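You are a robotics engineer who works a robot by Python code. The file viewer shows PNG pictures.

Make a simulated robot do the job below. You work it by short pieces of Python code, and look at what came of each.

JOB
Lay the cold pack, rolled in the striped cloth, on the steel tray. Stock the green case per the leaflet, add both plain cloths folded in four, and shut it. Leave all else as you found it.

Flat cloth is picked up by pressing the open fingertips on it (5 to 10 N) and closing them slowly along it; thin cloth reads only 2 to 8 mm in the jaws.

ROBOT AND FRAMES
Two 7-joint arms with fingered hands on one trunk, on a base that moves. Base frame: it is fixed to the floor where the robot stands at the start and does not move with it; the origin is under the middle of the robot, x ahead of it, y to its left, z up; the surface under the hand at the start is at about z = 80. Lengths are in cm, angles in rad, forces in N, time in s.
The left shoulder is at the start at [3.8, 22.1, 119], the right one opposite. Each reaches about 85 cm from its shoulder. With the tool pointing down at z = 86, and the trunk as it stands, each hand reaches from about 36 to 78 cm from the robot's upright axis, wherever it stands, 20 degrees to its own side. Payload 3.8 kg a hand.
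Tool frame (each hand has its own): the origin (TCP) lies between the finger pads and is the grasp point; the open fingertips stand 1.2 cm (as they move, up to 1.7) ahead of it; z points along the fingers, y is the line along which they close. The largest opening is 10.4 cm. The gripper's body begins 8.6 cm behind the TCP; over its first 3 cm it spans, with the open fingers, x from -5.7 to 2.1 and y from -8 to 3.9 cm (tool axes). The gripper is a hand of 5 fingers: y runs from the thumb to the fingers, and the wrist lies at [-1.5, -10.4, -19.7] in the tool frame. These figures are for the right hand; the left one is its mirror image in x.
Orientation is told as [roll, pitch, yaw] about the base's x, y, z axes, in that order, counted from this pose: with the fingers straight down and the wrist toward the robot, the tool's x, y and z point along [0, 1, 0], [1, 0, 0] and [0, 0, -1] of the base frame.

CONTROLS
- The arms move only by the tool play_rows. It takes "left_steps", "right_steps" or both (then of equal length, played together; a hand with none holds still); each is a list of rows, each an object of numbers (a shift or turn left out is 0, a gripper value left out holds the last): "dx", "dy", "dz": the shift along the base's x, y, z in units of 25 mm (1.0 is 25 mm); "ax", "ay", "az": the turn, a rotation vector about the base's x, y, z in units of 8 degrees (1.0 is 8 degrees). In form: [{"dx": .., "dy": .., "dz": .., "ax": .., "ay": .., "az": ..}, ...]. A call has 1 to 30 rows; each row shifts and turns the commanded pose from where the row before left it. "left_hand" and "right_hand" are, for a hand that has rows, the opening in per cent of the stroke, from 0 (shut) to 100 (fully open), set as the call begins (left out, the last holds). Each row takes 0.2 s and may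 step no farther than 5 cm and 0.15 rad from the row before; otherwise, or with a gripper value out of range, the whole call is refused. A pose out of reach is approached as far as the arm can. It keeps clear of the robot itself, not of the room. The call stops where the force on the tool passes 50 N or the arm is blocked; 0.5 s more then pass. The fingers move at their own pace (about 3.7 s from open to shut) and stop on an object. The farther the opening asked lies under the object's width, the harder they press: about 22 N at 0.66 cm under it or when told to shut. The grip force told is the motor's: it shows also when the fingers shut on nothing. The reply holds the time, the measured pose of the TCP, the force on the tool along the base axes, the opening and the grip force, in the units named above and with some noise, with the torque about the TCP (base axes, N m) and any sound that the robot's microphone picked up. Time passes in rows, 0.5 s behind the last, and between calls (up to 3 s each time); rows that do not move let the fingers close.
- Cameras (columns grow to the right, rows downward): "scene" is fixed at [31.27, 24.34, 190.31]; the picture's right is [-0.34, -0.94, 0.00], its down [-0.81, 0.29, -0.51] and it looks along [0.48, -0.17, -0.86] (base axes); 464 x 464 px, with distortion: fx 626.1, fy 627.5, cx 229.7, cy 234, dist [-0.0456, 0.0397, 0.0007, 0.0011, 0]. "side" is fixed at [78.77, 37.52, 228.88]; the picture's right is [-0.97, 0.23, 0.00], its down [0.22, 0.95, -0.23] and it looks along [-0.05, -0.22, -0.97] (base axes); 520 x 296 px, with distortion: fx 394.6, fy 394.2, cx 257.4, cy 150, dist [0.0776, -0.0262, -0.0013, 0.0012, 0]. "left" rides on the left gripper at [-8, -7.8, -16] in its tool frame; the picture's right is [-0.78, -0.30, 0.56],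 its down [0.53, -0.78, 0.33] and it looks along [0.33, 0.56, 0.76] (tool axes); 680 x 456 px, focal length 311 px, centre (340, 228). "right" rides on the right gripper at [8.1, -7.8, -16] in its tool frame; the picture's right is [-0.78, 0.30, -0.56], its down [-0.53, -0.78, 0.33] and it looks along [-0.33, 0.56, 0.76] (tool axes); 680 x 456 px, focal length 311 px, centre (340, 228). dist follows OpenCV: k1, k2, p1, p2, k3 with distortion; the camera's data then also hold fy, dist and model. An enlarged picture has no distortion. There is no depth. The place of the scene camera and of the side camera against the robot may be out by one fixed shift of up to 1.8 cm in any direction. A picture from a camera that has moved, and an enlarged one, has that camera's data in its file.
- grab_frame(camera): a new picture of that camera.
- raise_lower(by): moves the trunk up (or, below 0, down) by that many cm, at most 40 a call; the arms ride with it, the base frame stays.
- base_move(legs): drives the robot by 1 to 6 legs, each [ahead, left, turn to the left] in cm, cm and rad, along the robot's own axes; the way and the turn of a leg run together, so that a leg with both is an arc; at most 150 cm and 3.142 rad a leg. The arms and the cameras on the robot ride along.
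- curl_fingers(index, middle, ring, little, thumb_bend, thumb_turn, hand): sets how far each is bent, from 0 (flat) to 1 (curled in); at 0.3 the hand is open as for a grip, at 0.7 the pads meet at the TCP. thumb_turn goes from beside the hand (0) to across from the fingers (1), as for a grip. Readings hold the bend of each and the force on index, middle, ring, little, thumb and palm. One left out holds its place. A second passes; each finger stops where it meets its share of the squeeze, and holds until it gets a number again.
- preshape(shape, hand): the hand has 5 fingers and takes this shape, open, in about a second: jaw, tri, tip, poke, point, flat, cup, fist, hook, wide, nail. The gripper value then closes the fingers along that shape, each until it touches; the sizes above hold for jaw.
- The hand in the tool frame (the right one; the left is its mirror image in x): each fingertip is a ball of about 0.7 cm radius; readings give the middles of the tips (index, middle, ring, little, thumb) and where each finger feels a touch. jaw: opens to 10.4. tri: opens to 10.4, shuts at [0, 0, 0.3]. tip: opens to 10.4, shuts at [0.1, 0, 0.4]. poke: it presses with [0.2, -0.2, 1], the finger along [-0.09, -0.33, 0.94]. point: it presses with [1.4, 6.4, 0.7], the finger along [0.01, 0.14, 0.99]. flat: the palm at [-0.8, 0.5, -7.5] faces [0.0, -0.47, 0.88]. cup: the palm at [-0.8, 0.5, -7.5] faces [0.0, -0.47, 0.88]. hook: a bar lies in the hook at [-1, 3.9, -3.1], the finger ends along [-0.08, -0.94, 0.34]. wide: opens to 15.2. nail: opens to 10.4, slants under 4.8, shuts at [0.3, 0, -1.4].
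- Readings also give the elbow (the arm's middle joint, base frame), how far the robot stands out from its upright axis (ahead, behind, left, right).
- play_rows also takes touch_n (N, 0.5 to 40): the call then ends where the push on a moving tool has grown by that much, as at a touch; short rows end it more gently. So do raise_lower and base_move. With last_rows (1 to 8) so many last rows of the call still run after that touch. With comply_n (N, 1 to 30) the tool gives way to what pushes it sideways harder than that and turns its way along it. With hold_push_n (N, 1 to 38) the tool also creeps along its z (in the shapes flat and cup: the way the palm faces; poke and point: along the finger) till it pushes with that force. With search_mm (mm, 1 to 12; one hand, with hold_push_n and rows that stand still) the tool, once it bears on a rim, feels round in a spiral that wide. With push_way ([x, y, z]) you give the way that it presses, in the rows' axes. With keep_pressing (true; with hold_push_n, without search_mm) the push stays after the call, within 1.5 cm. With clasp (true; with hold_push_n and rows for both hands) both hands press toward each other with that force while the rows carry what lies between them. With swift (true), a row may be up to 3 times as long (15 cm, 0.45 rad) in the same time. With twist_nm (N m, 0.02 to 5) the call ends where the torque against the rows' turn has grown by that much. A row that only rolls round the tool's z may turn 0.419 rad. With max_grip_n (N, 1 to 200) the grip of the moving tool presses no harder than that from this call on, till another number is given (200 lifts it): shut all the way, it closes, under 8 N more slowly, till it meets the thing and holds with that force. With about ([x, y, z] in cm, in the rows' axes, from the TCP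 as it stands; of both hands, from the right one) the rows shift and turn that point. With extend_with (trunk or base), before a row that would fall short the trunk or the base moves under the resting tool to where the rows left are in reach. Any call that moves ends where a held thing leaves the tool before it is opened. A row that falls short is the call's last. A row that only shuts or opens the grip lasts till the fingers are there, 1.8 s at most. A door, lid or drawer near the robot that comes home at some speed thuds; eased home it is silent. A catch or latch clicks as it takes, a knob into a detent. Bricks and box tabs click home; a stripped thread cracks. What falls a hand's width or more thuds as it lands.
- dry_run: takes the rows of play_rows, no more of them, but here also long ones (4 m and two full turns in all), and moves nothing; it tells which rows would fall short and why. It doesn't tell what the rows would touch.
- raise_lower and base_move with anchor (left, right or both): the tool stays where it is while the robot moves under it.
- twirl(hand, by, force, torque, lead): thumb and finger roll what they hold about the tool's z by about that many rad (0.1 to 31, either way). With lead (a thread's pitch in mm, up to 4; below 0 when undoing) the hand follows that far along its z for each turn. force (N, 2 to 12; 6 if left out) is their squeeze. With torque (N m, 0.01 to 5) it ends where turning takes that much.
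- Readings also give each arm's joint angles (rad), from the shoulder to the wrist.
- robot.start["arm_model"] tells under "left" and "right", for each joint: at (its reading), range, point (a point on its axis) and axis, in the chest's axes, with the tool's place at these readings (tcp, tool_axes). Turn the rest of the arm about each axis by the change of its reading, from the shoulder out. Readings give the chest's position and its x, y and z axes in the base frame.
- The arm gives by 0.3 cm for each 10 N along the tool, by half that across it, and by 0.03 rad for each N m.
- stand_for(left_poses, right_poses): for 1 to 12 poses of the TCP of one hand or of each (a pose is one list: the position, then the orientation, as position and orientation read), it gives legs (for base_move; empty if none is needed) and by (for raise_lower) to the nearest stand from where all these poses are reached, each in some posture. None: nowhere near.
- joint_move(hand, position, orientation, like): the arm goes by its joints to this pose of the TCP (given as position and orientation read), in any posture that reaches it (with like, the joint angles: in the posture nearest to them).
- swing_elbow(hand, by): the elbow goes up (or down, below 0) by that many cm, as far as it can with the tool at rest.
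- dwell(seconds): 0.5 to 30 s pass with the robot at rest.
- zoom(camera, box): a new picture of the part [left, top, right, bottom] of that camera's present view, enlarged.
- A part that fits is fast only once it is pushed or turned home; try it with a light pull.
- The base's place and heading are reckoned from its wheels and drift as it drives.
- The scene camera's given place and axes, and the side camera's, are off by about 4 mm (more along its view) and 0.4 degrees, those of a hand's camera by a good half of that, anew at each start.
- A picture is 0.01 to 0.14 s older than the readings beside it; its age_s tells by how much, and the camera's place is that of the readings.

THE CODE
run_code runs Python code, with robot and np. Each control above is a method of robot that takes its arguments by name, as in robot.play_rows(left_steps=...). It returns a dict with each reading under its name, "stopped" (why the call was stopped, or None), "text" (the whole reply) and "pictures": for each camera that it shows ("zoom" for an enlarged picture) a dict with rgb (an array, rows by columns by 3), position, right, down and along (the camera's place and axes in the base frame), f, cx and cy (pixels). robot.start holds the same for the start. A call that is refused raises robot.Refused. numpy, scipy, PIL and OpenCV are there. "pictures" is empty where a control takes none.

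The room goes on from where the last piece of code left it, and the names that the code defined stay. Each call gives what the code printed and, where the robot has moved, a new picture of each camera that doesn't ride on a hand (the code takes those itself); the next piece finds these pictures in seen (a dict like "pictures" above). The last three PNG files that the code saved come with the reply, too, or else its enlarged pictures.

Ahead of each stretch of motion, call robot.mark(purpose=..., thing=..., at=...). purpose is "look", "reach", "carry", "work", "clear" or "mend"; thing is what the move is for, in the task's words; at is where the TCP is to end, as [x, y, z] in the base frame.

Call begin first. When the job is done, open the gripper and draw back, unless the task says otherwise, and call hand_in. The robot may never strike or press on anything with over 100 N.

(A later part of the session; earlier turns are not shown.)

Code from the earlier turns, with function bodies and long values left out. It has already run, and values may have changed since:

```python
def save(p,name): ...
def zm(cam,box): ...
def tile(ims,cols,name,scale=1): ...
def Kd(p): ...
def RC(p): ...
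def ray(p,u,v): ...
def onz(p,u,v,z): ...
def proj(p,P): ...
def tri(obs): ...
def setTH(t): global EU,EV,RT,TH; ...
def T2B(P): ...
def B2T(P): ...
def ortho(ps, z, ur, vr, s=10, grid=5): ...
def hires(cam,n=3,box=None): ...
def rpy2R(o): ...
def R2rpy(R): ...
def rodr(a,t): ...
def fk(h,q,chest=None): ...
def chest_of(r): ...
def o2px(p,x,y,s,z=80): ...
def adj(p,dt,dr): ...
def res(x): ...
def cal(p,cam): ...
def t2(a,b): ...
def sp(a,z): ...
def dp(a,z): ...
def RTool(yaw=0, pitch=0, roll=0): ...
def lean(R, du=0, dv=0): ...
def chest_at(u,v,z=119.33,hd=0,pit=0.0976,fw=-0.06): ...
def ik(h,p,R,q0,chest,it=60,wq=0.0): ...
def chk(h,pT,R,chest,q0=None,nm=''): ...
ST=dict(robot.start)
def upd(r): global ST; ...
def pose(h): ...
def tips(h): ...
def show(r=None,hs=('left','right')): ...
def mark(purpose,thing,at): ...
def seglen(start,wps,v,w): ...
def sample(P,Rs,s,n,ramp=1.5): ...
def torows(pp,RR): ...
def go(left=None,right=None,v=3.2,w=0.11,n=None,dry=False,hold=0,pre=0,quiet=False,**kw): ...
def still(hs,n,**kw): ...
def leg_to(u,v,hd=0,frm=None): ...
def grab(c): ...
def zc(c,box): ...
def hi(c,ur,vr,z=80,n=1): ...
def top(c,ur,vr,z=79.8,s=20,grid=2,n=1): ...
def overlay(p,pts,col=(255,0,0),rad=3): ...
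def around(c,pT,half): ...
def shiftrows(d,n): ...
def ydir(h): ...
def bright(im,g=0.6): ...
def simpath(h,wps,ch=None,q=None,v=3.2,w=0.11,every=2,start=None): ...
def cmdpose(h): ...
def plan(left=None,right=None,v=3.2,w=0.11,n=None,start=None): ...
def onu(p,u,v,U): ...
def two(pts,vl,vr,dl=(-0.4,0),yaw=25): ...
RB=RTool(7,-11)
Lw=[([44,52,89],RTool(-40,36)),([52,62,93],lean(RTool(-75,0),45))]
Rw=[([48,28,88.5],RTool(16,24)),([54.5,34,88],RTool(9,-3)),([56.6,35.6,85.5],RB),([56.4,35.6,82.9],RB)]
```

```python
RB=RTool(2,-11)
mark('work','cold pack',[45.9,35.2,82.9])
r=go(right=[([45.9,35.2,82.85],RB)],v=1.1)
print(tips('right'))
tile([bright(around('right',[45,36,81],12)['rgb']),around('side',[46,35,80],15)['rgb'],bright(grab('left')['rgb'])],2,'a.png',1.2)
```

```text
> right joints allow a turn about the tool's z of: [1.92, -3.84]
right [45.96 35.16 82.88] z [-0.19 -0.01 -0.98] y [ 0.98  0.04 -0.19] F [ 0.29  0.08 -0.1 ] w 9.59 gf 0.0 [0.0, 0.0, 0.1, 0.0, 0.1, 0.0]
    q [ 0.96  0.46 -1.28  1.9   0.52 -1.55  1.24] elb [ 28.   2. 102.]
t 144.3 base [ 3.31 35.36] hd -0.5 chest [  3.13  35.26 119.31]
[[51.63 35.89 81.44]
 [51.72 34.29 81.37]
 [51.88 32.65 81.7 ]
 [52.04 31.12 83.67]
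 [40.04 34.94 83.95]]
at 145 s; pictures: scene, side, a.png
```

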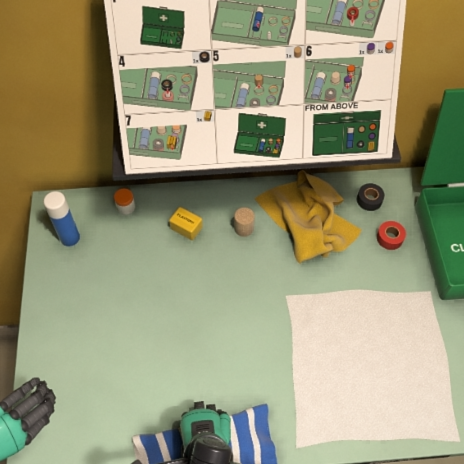

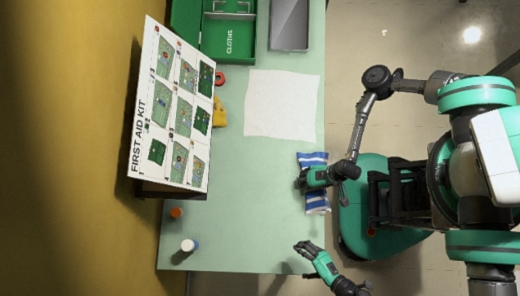

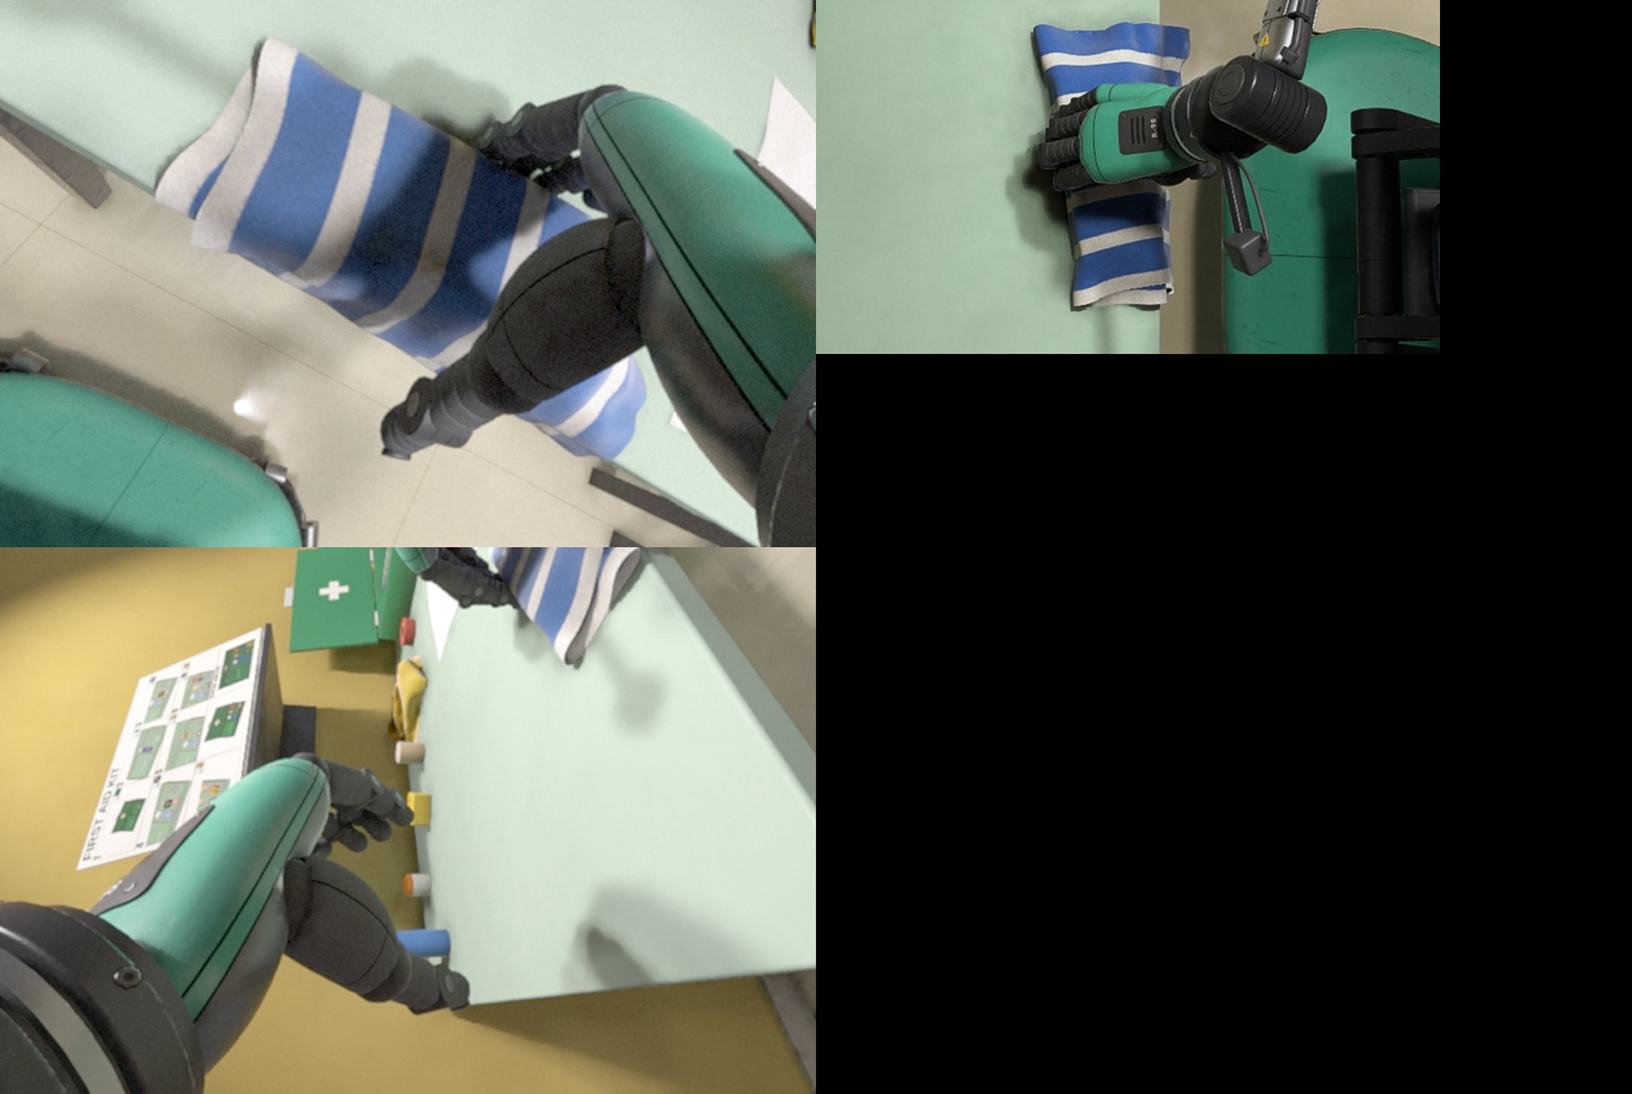

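```python
RB=RTool(7,1)
mark('reach','cold pack',[47.5,35.1,81.7])
r=go(right=[([47.5,35.1,81.7],RB)],n=4,quiet=True)
r=still(['right'],8,right_hand=0,max_grip_n=12)
print(tips('right'))
a=[bright(around('right',[46,36,81],11)['rgb'])]
if 4.8<ST['right_grip_width']<7.5:
    mark('carry','cold pack',[47,33,91])
    r=go(right=[([46.6,35,85],RB),([47.5,34,91],RTool(7,1))],v=2)
tile(a+[bright(around('right',pose('right')[0],12)['rgb']),around('side',[46,35,88],15)['rgb'],bright(grab('left')['rgb'])],2,'a.png',1.2)
```

```text
> right joints allow a turn about the tool's z of: [0.873, -3.84]
right [47.49 35.13 81.75] z [ 0.01  0.01 -1.  ] y [0.99 0.12 0.01] F [0.96 0.27 2.1 ] w 6.39 gf 12.0 [0.0, 0.0, 0.0, 0.0, 0.5, 0.1]
    q [ 0.92  0.53 -1.35  1.95  0.29 -1.4   1.25] elb [ 27.   1. 101.]
t 151.2 base [ 3.32 35.36] hd -0.5 chest [  3.11  35.26 119.31]
[[51.89 36.24 81.12]
 [50.83 34.42 81.2 ]
 [51.07 32.91 81.74]
 [51.33 31.33 82.95]
 [43.39 34.88 81.46]]
  > right joints allow a turn about the tool's z of: [1.745, -4.014]
right [47.52 33.97 90.9 ] z [ 0.02 -0.   -1.  ] y [0.99 0.12 0.02] F [ 1.89 -0.82 -2.1 ] w 6.38 gf 11.7 [0.0, 0.5, 0.1, 0.0, 0.4, 0.1]
    q [ 1.04  0.56 -1.23  2.11  0.46 -1.58  1.2 ] elb [ 29.  -0. 104.]
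t 153.1 base [ 3.31 35.36] hd -0.5 chest [  3.15  35.25 119.25]
at 154 s; pictures: scene, side, a.png
```

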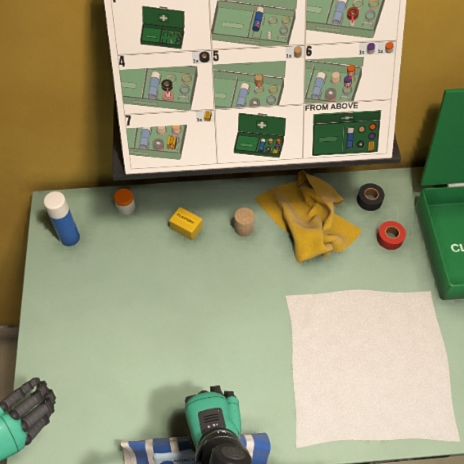

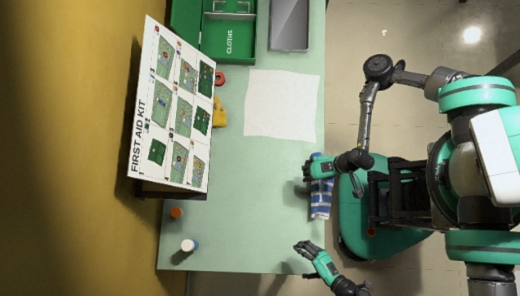

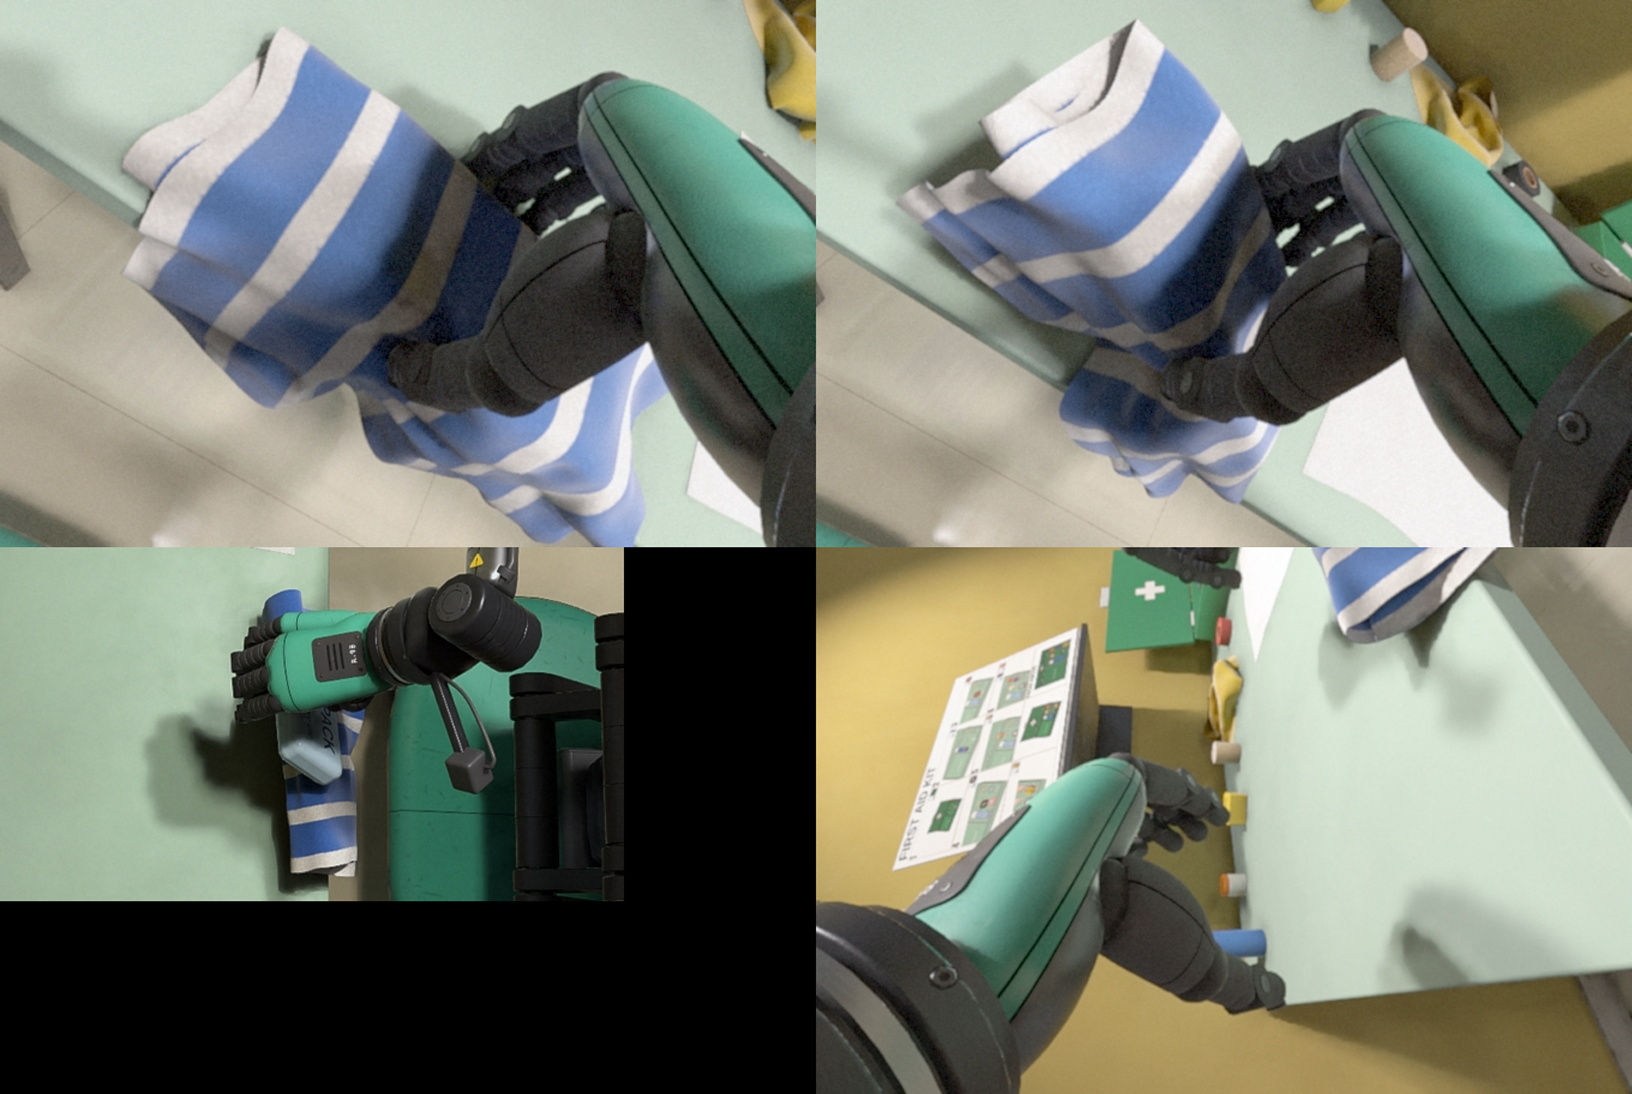

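```python
tile([bright(grab('right')['rgb']),around('side',[46,35,88],15)['rgb'],bright(zc('left',[380,0,680,200])['rgb']),around('scene',[50,35,88],15)['rgb']],2,'a.png',1.2)
```

```text
at 155 s; pictures: a.png
```

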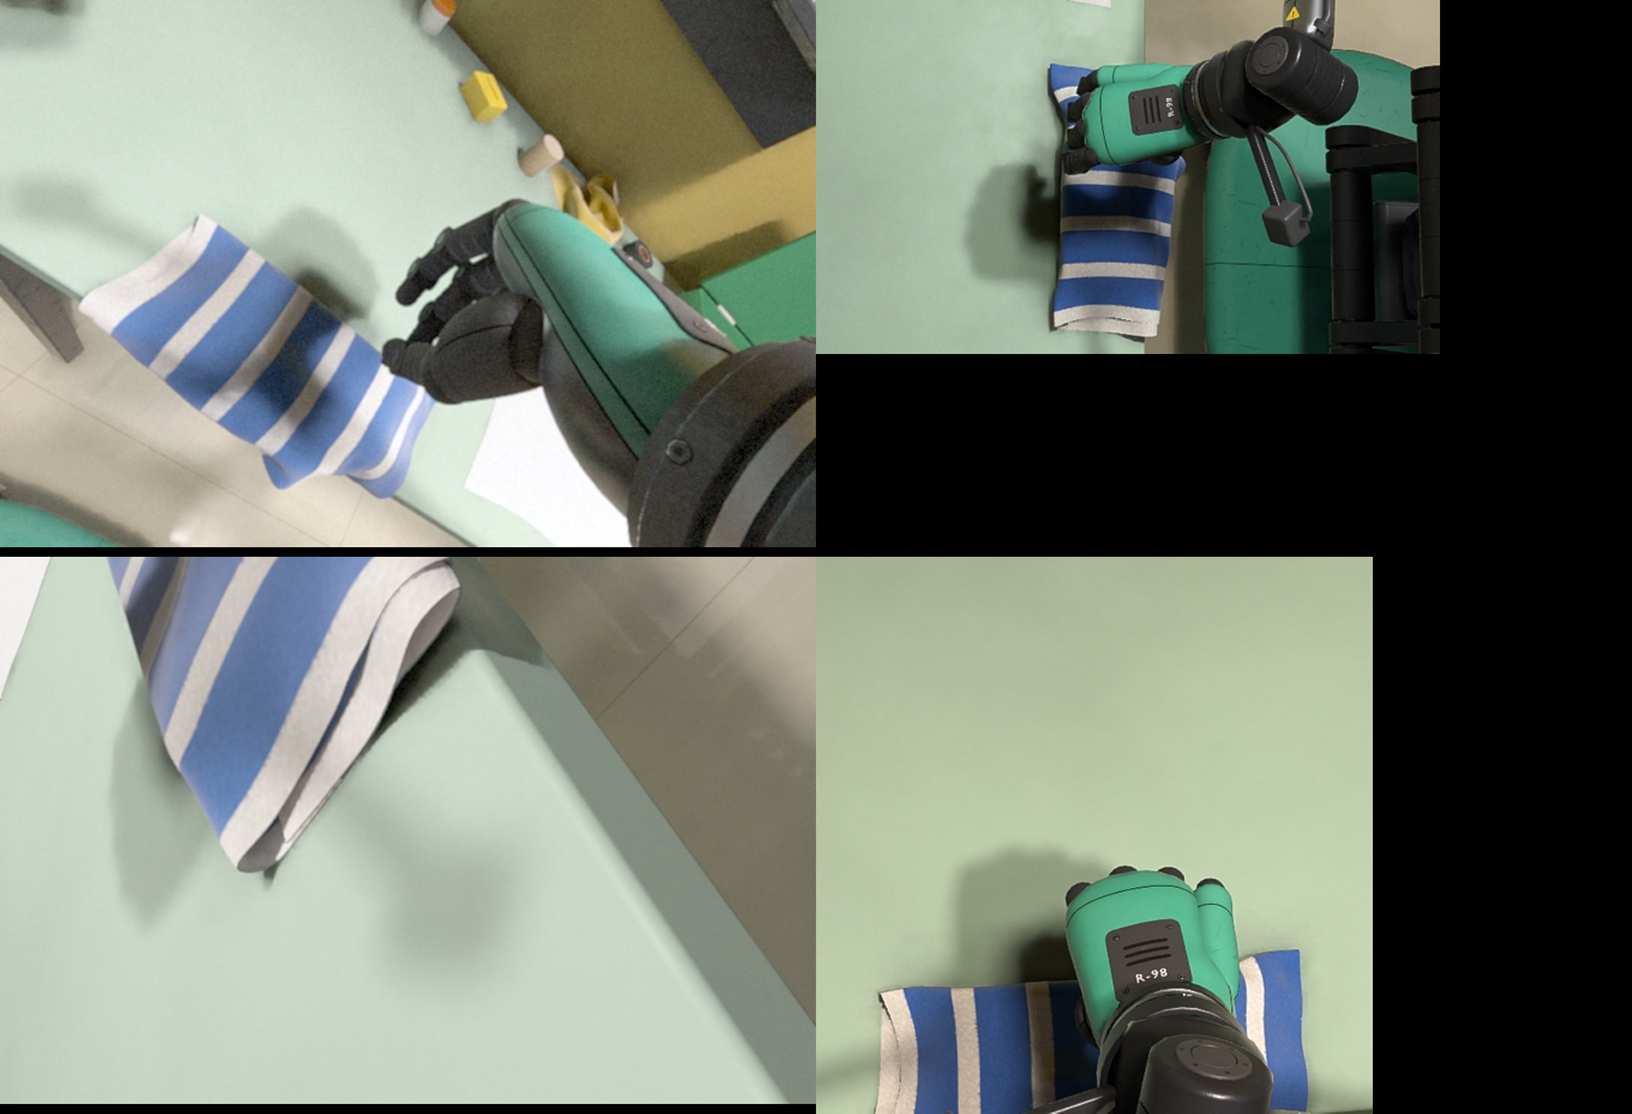

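```python
tile([top('right',(36,58),(20,56),z=82.8,s=22),top('side',(36,58),(20,56),z=82.8,s=22),bright(top('right',(36,58),(20,56),z=82.8,s=22,grid=0),1.6),top('scene',(36,58),(20,56),z=82.8,s=22)],2,'a.png')
tile([around('right',[46,38,82],14)['rgb'],zc('left',[380,0,600,120])['rgb']],2,'b.png',1.2)
```

```text
at 155 s; pictures: a.png, b.png
```

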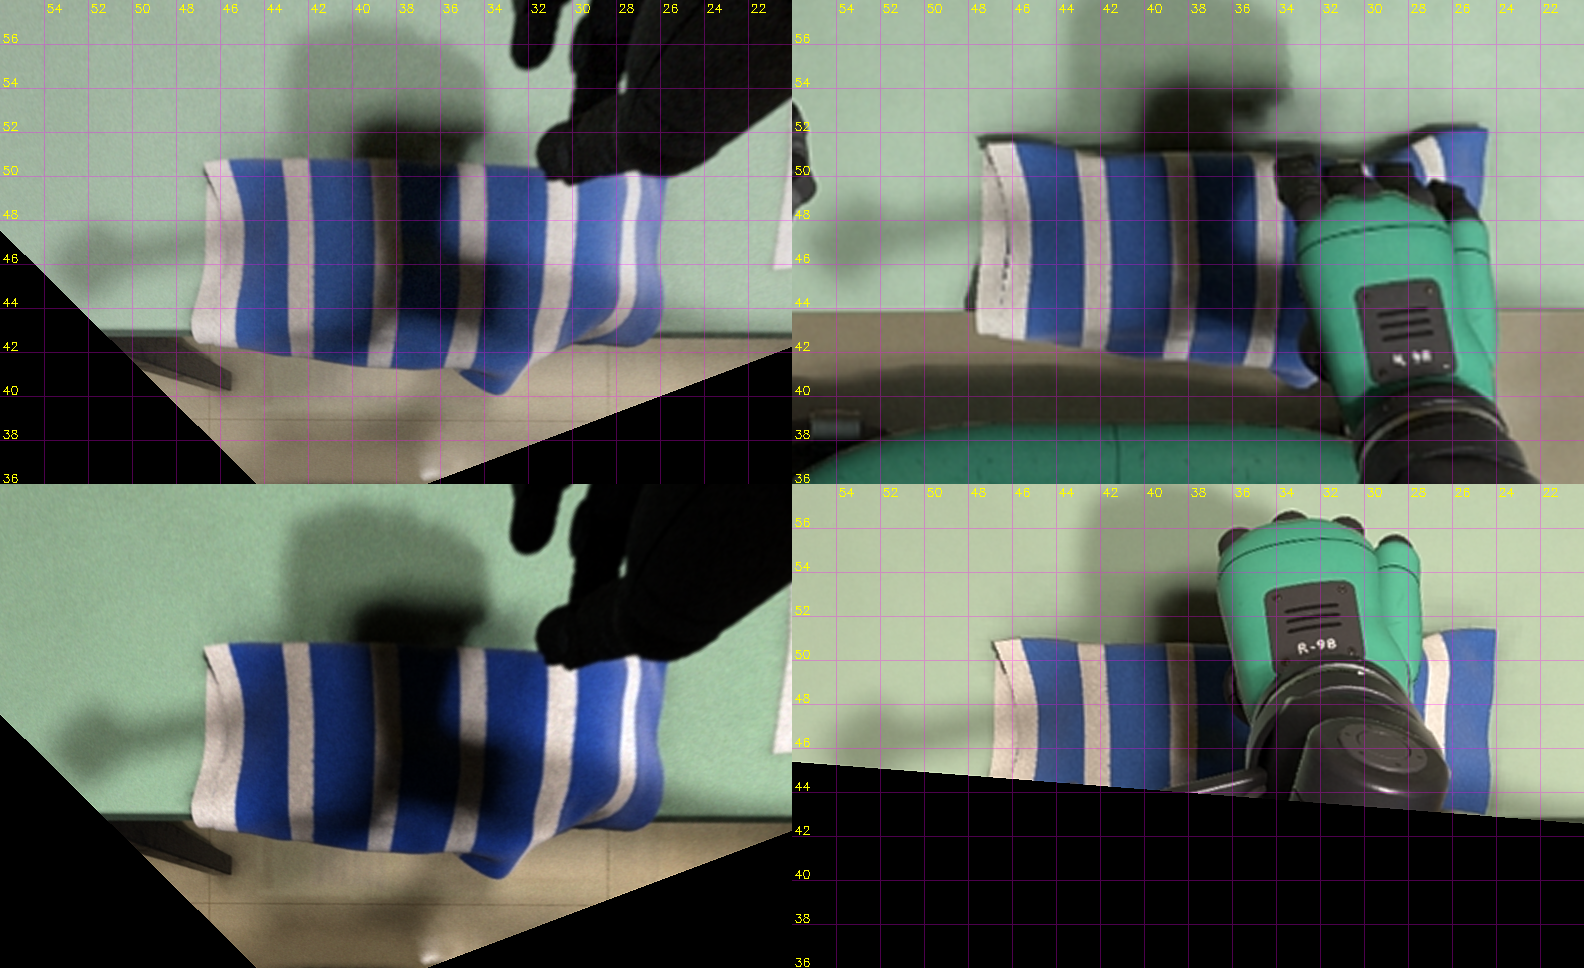

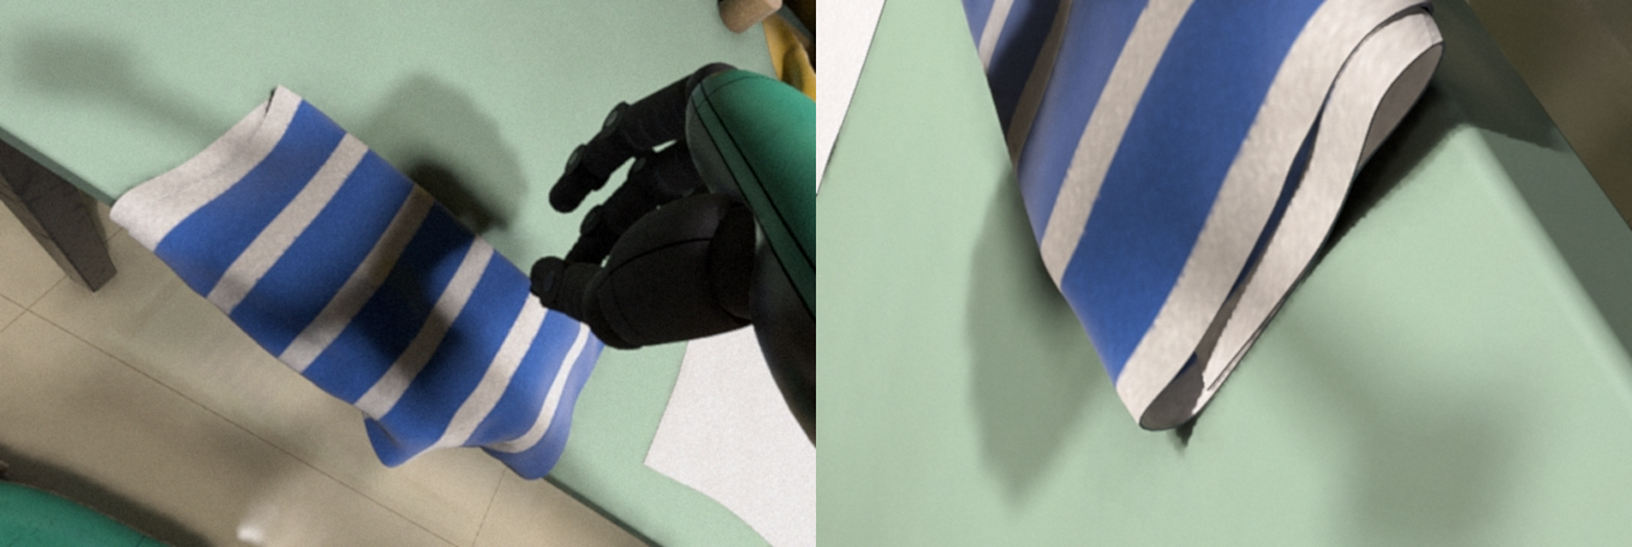

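```python
RB=RTool(0,0)
mark('mend','cold pack',[47.1,36.4,81.55])
r=go(right=[([46.7,36.2,87],RB)],n=8,hold=1,right_hand=100,quiet=True); print(ST['right_grip_width'],ST['right_fingertips'])
if ST['right_grip_width']<9.8: r=still(['right'],1,right_hand=100)
r=go(right=[([46.7,36.4,83],RB),([47.1,36.4,81.55],RB)],v=1.6)
a=[bright(around('right',[46,36,81],11)['rgb'])]
r=still(['right'],9,right_hand=0,max_grip_n=24)
print(tips('right'))
tile(a+[bright(around('right',[46,36,81],11)['rgb']),around('side',[46,35,82],15)['rgb'],bright(zc('left',[380,0,600,120])['rgb'])],2,'a.png',1.2)
```

```text
9.91 [[0.55, 5.85, 0.32], [-1.06, 5.96, 0.39], [-2.75, 5.91, -0.04], [-4.29, 5.63, -1.84], [-0.01, -5.98, 0.07]]
  > right joints allow a turn about the tool's z of: [1.745, -4.014]
right [47.06 36.35 81.56] z [-0.  0. -1.] y [ 1. -0. -0.] F [-0.12  0.07  0.1 ] w 9.91 gf 0.0 [0.0, 0.0, 0.0, 0.1, 0.0, 0.0]
    q [ 0.92  0.44 -1.36  1.91  0.27 -1.51  1.36] elb [ 28.   3. 101.]
t 158.6 base [ 3.31 35.36] hd -0.5 chest [  3.13  35.24 119.32]
  > right joints allow a turn about the tool's z of: [1.745, -4.014]
right [47.07 36.34 81.68] z [-0.    0.01 -1.  ] y [ 1. -0. -0.] F [ 2.03 -0.58  2.2 ] w 5.47 gf 21.8 [0.5, 0.4, 0.1, 0.0, 0.6, 0.1]
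    q [ 0.92  0.44 -1.36  1.91  0.27 -1.51  1.36] elb [ 28.   3. 101.]
t 164.0 base [ 3.31 35.36] hd -0.5 chest [  3.11  35.23 119.32]
[[49.42 36.89 81.15]
 [49.49 35.35 81.14]
 [49.49 33.47 81.51]
 [51.23 32.03 82.91]
 [42.06 36.6  81.43]]
at 165 s; pictures: scene, side, a.png
```

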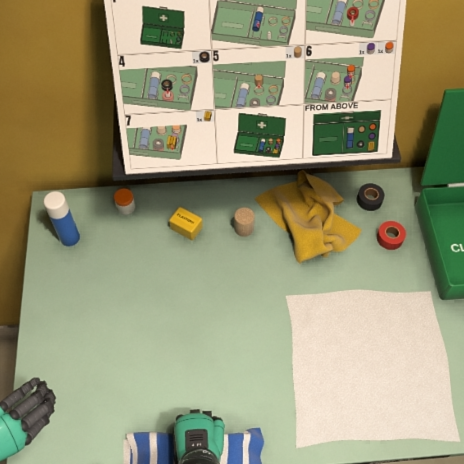

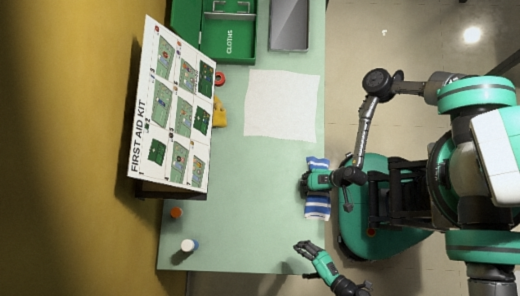

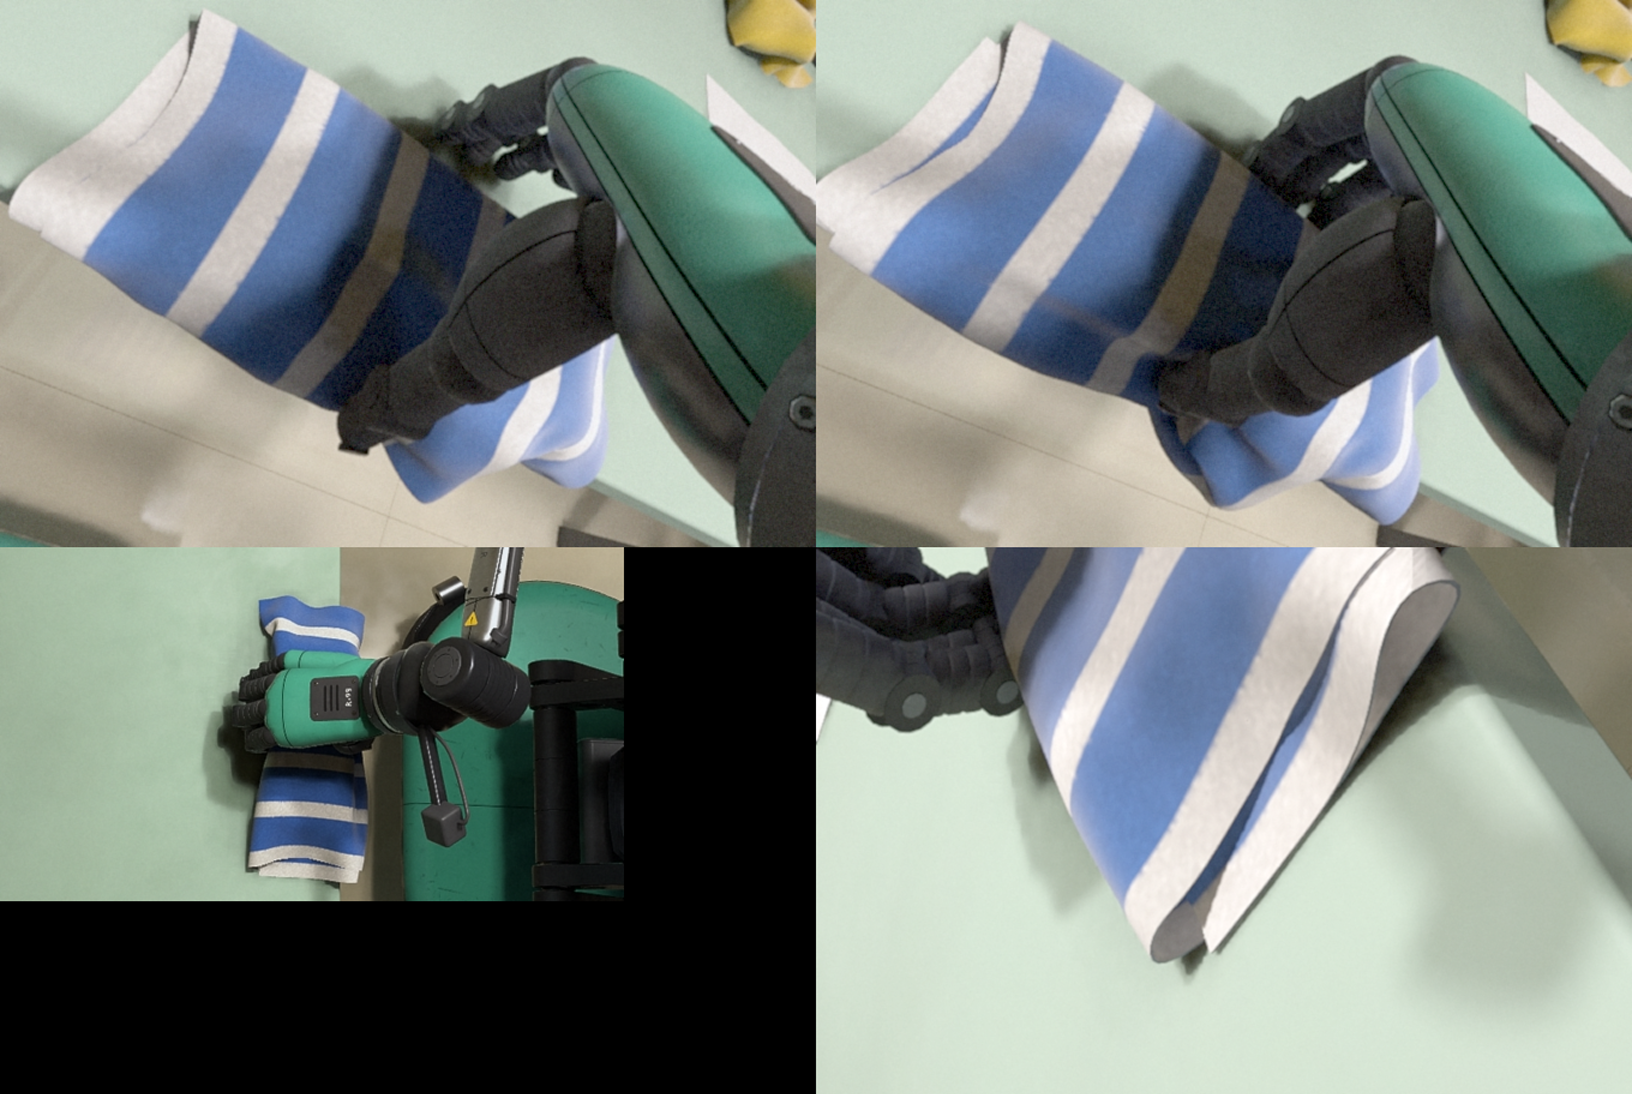

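```python
mark('carry','cold pack',[55,20,89])
r=go(right=[([47.3,36.3,83.1],RB)],n=3,hold=6)
print(tips('right'))
tile([bright(around('right',[46,36,82.5],11)['rgb']),bright(zc('left',[380,0,600,120])['rgb'])],2,'a.png',1.2)
```

```text
> right joints allow a turn about the tool's z of: [0.698, -4.014]
right [47.3  36.37 83.01] z [ 0.  0. -1.] y [ 1. -0.  0.] F [ 0.32 -0.02 -2.1 ] w 5.47 gf 22.2 [0.5, 0.4, 0.2, 0.1, 0.7, 0.0]
    q [ 0.96  0.45 -1.36  1.93  0.29 -1.54  1.37] elb [ 28.   3. 101.]
t 166.5 base [ 3.31 35.36] hd -0.5 chest [  3.15  35.25 119.23]
[[49.65 36.93 82.5 ]
 [49.72 35.39 82.49]
 [49.73 33.5  82.86]
 [51.45 32.06 84.27]
 [42.29 36.64 82.72]]
at 167 s; pictures: scene, side, a.png
```

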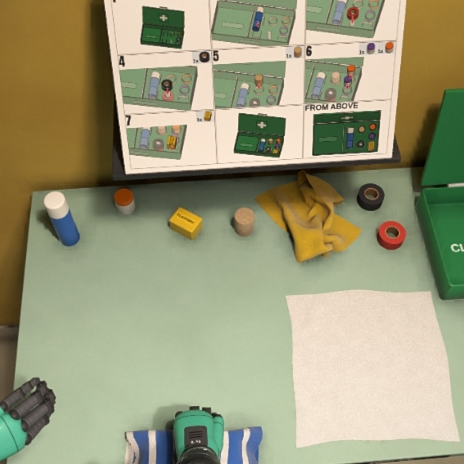

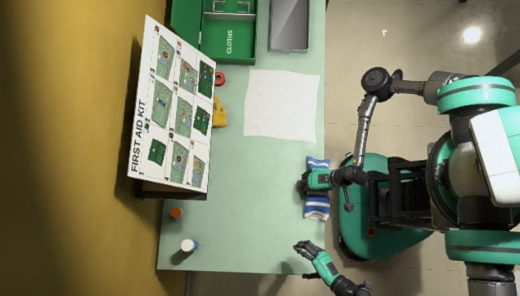

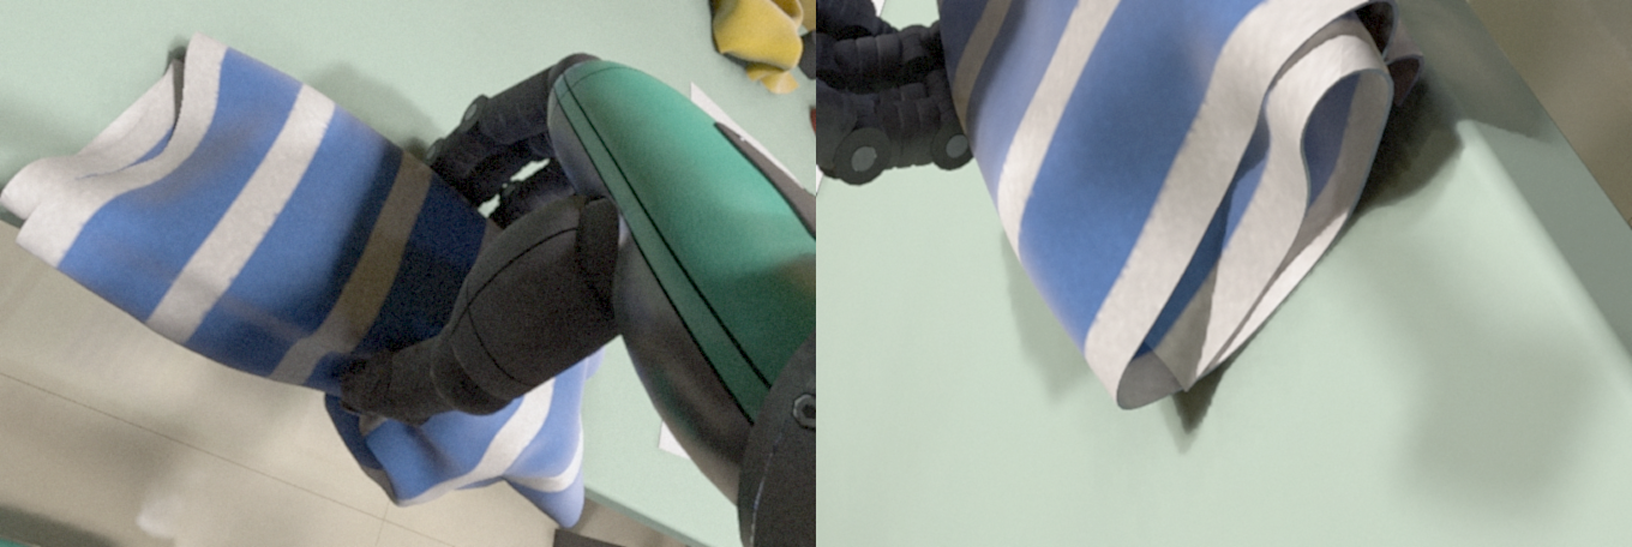

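```python
r=go(right=[([47.8,35.5,87.5],RB),([54,31,89.2],RB)],left=[([51,62,93],lean(RTool(-85,0),45)),([52,60,92],lean(RTool(-100,0),45))],v=1.8)
print(tips('right'))
tile([bright(around('right',pose('right')[0],13)['rgb']),bright(around('left',pose('right')[0]-[0,0,2],12)['rgb']),around('side',pose('right')[0],15)['rgb'],around('scene',pose('right')[0],15)['rgb']],2,'a.png',1.2)
```

```text
> left joints allow a turn about the tool's z of: [3.665, -2.618]
  > right joints allow a turn about the tool's z of: [2.094, -3.665]
left [51.97 59.97 92.01] z [ 0.71 -0.   -0.71] y [-0.12 -0.98 -0.12] F [-0.18 -0.47 -0.9 ] w 8.59 gf 0.0 [0.0, 0.0, 0.0, 0.0, 0.0, 0.0]
    q [-0.83  1.76  0.55  2.06 -1.11  0.36  1.34] elb [ 14.  86. 121.]
right [54.06 30.94 89.15] z [ 0. -0. -1.] y [1. 0. 0.] F [ 0.   0.  -2.1] w 5.47 gf 21.9 [0.4, 0.3, 0.2, 0.1, 0.6, 0.0]
    q [ 1.05  0.55 -1.2   1.89  0.48 -1.49  1.16] elb [ 29.   0. 105.]
t 172.0 base [ 3.31 35.36] hd -0.5 chest [  3.12  35.23 119.36]
[[56.41 31.51 88.63]
 [56.5  29.97 88.63]
 [56.51 28.09 89.02]
 [58.25 26.67 90.44]
 [49.19 31.11 88.85]]
at 173 s; pictures: scene, side, a.png
```

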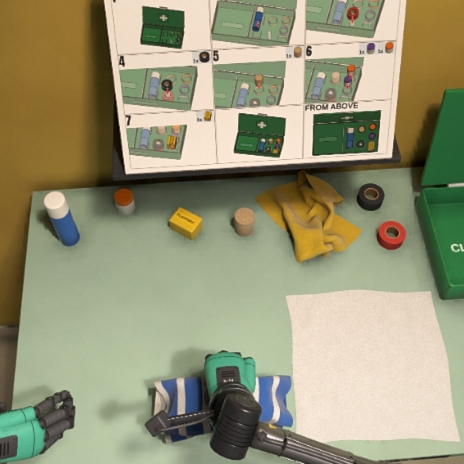

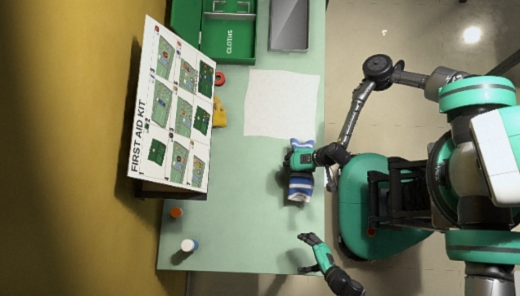

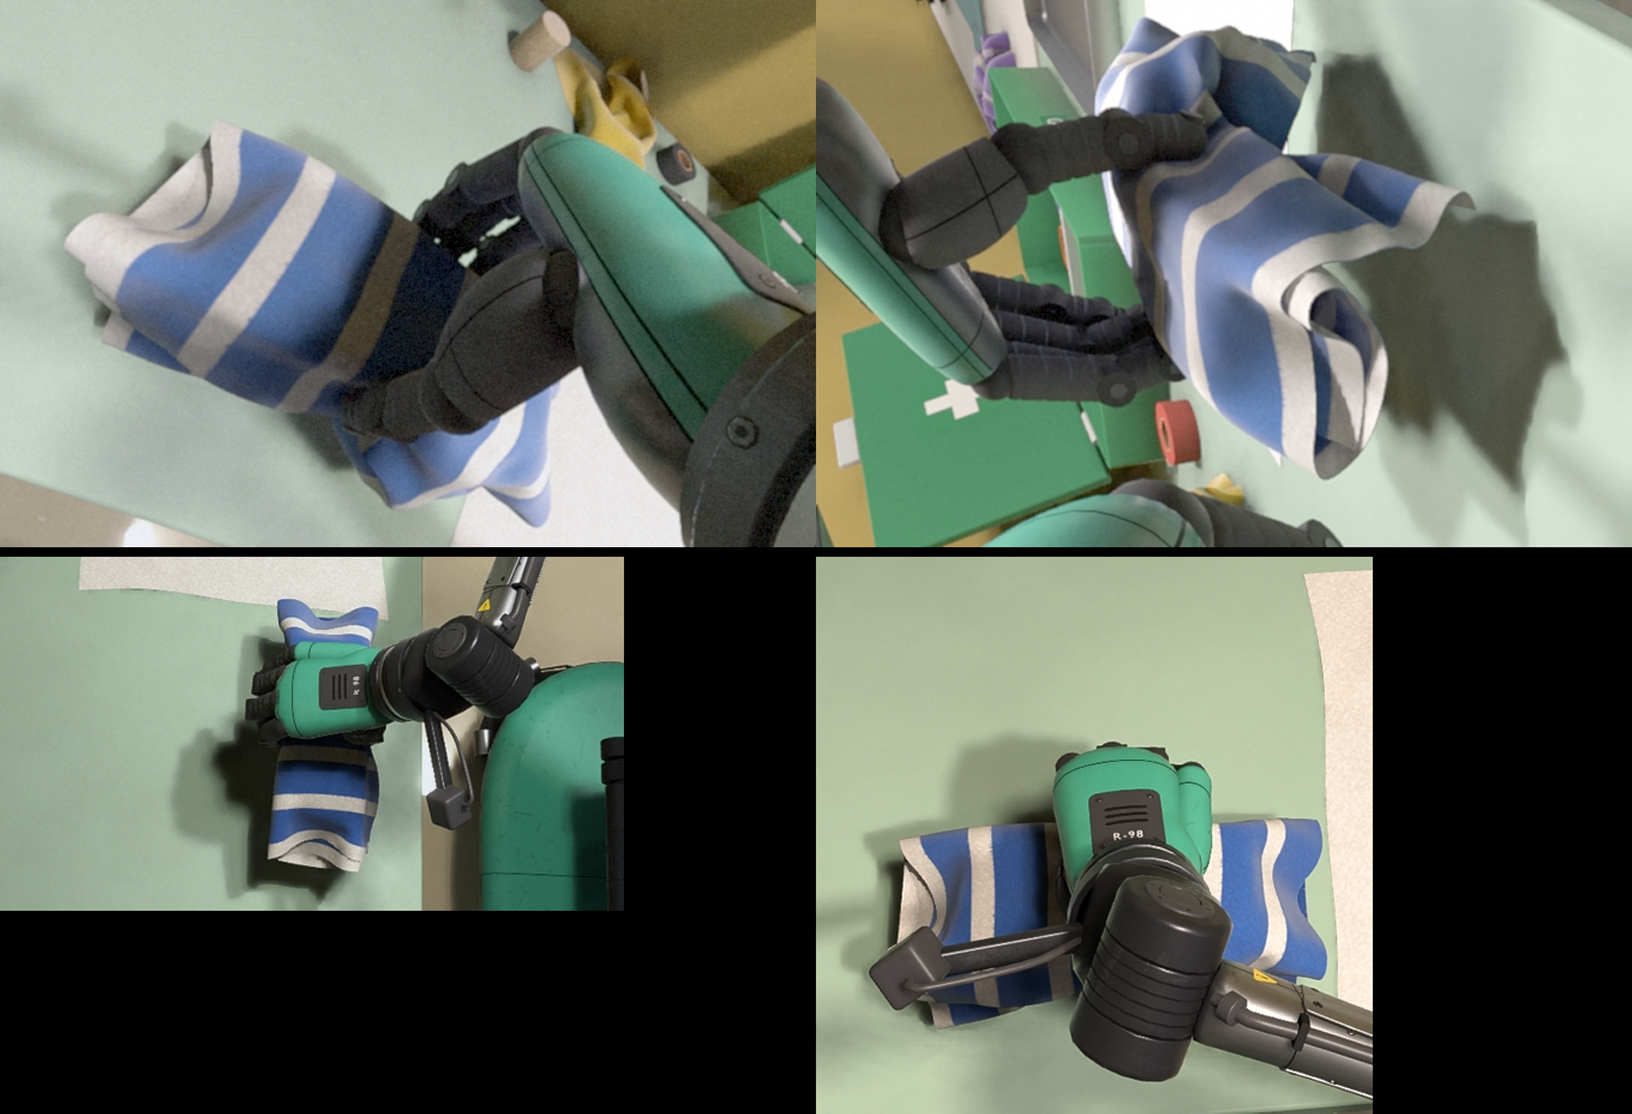

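```python
mark('carry','cold pack',[64,-33,91])
r=upd(robot.base_move(legs=[leg_to(7,0)])); show(r)
L4=grab('left'); R4=grab('right')
tile([bright(L4['rgb']),bright(R4['rgb']),ortho(L4,80,(40,104),(-90,0),7),ortho(R4,80,(40,104),(-90,0),7)],2,'a.png',1.2)
```

```text
left [55.71 24.75 92.02] z [ 0.71  0.01 -0.71] y [-0.11 -0.99 -0.12] F [-0.   -0.73 -1.2 ] w 8.59 gf 0.1 [0.0, 0.1, 0.0, 0.0, 0.0, 0.0]
    q [-0.83  1.76  0.55  2.06 -1.11  0.36  1.34] elb [ 18.  50. 121.]
right [58.06 -4.24 89.15] z [ 0. -0. -1.] y [1.   0.01 0.  ] F [-0.03  0.1  -2.3 ] w 5.47 gf 22.2 [0.5, 0.1, 0.1, 0.0, 0.8, 0.1]
    q [ 1.05  0.55 -1.2   1.89  0.48 -1.49  1.16] elb [ 33. -35. 105.]
t 175.3 base [ 7.47 -0.06] hd 0.2 chest [  7.11  -0.54 119.35]
at 176 s; pictures: scene, side, a.png
```

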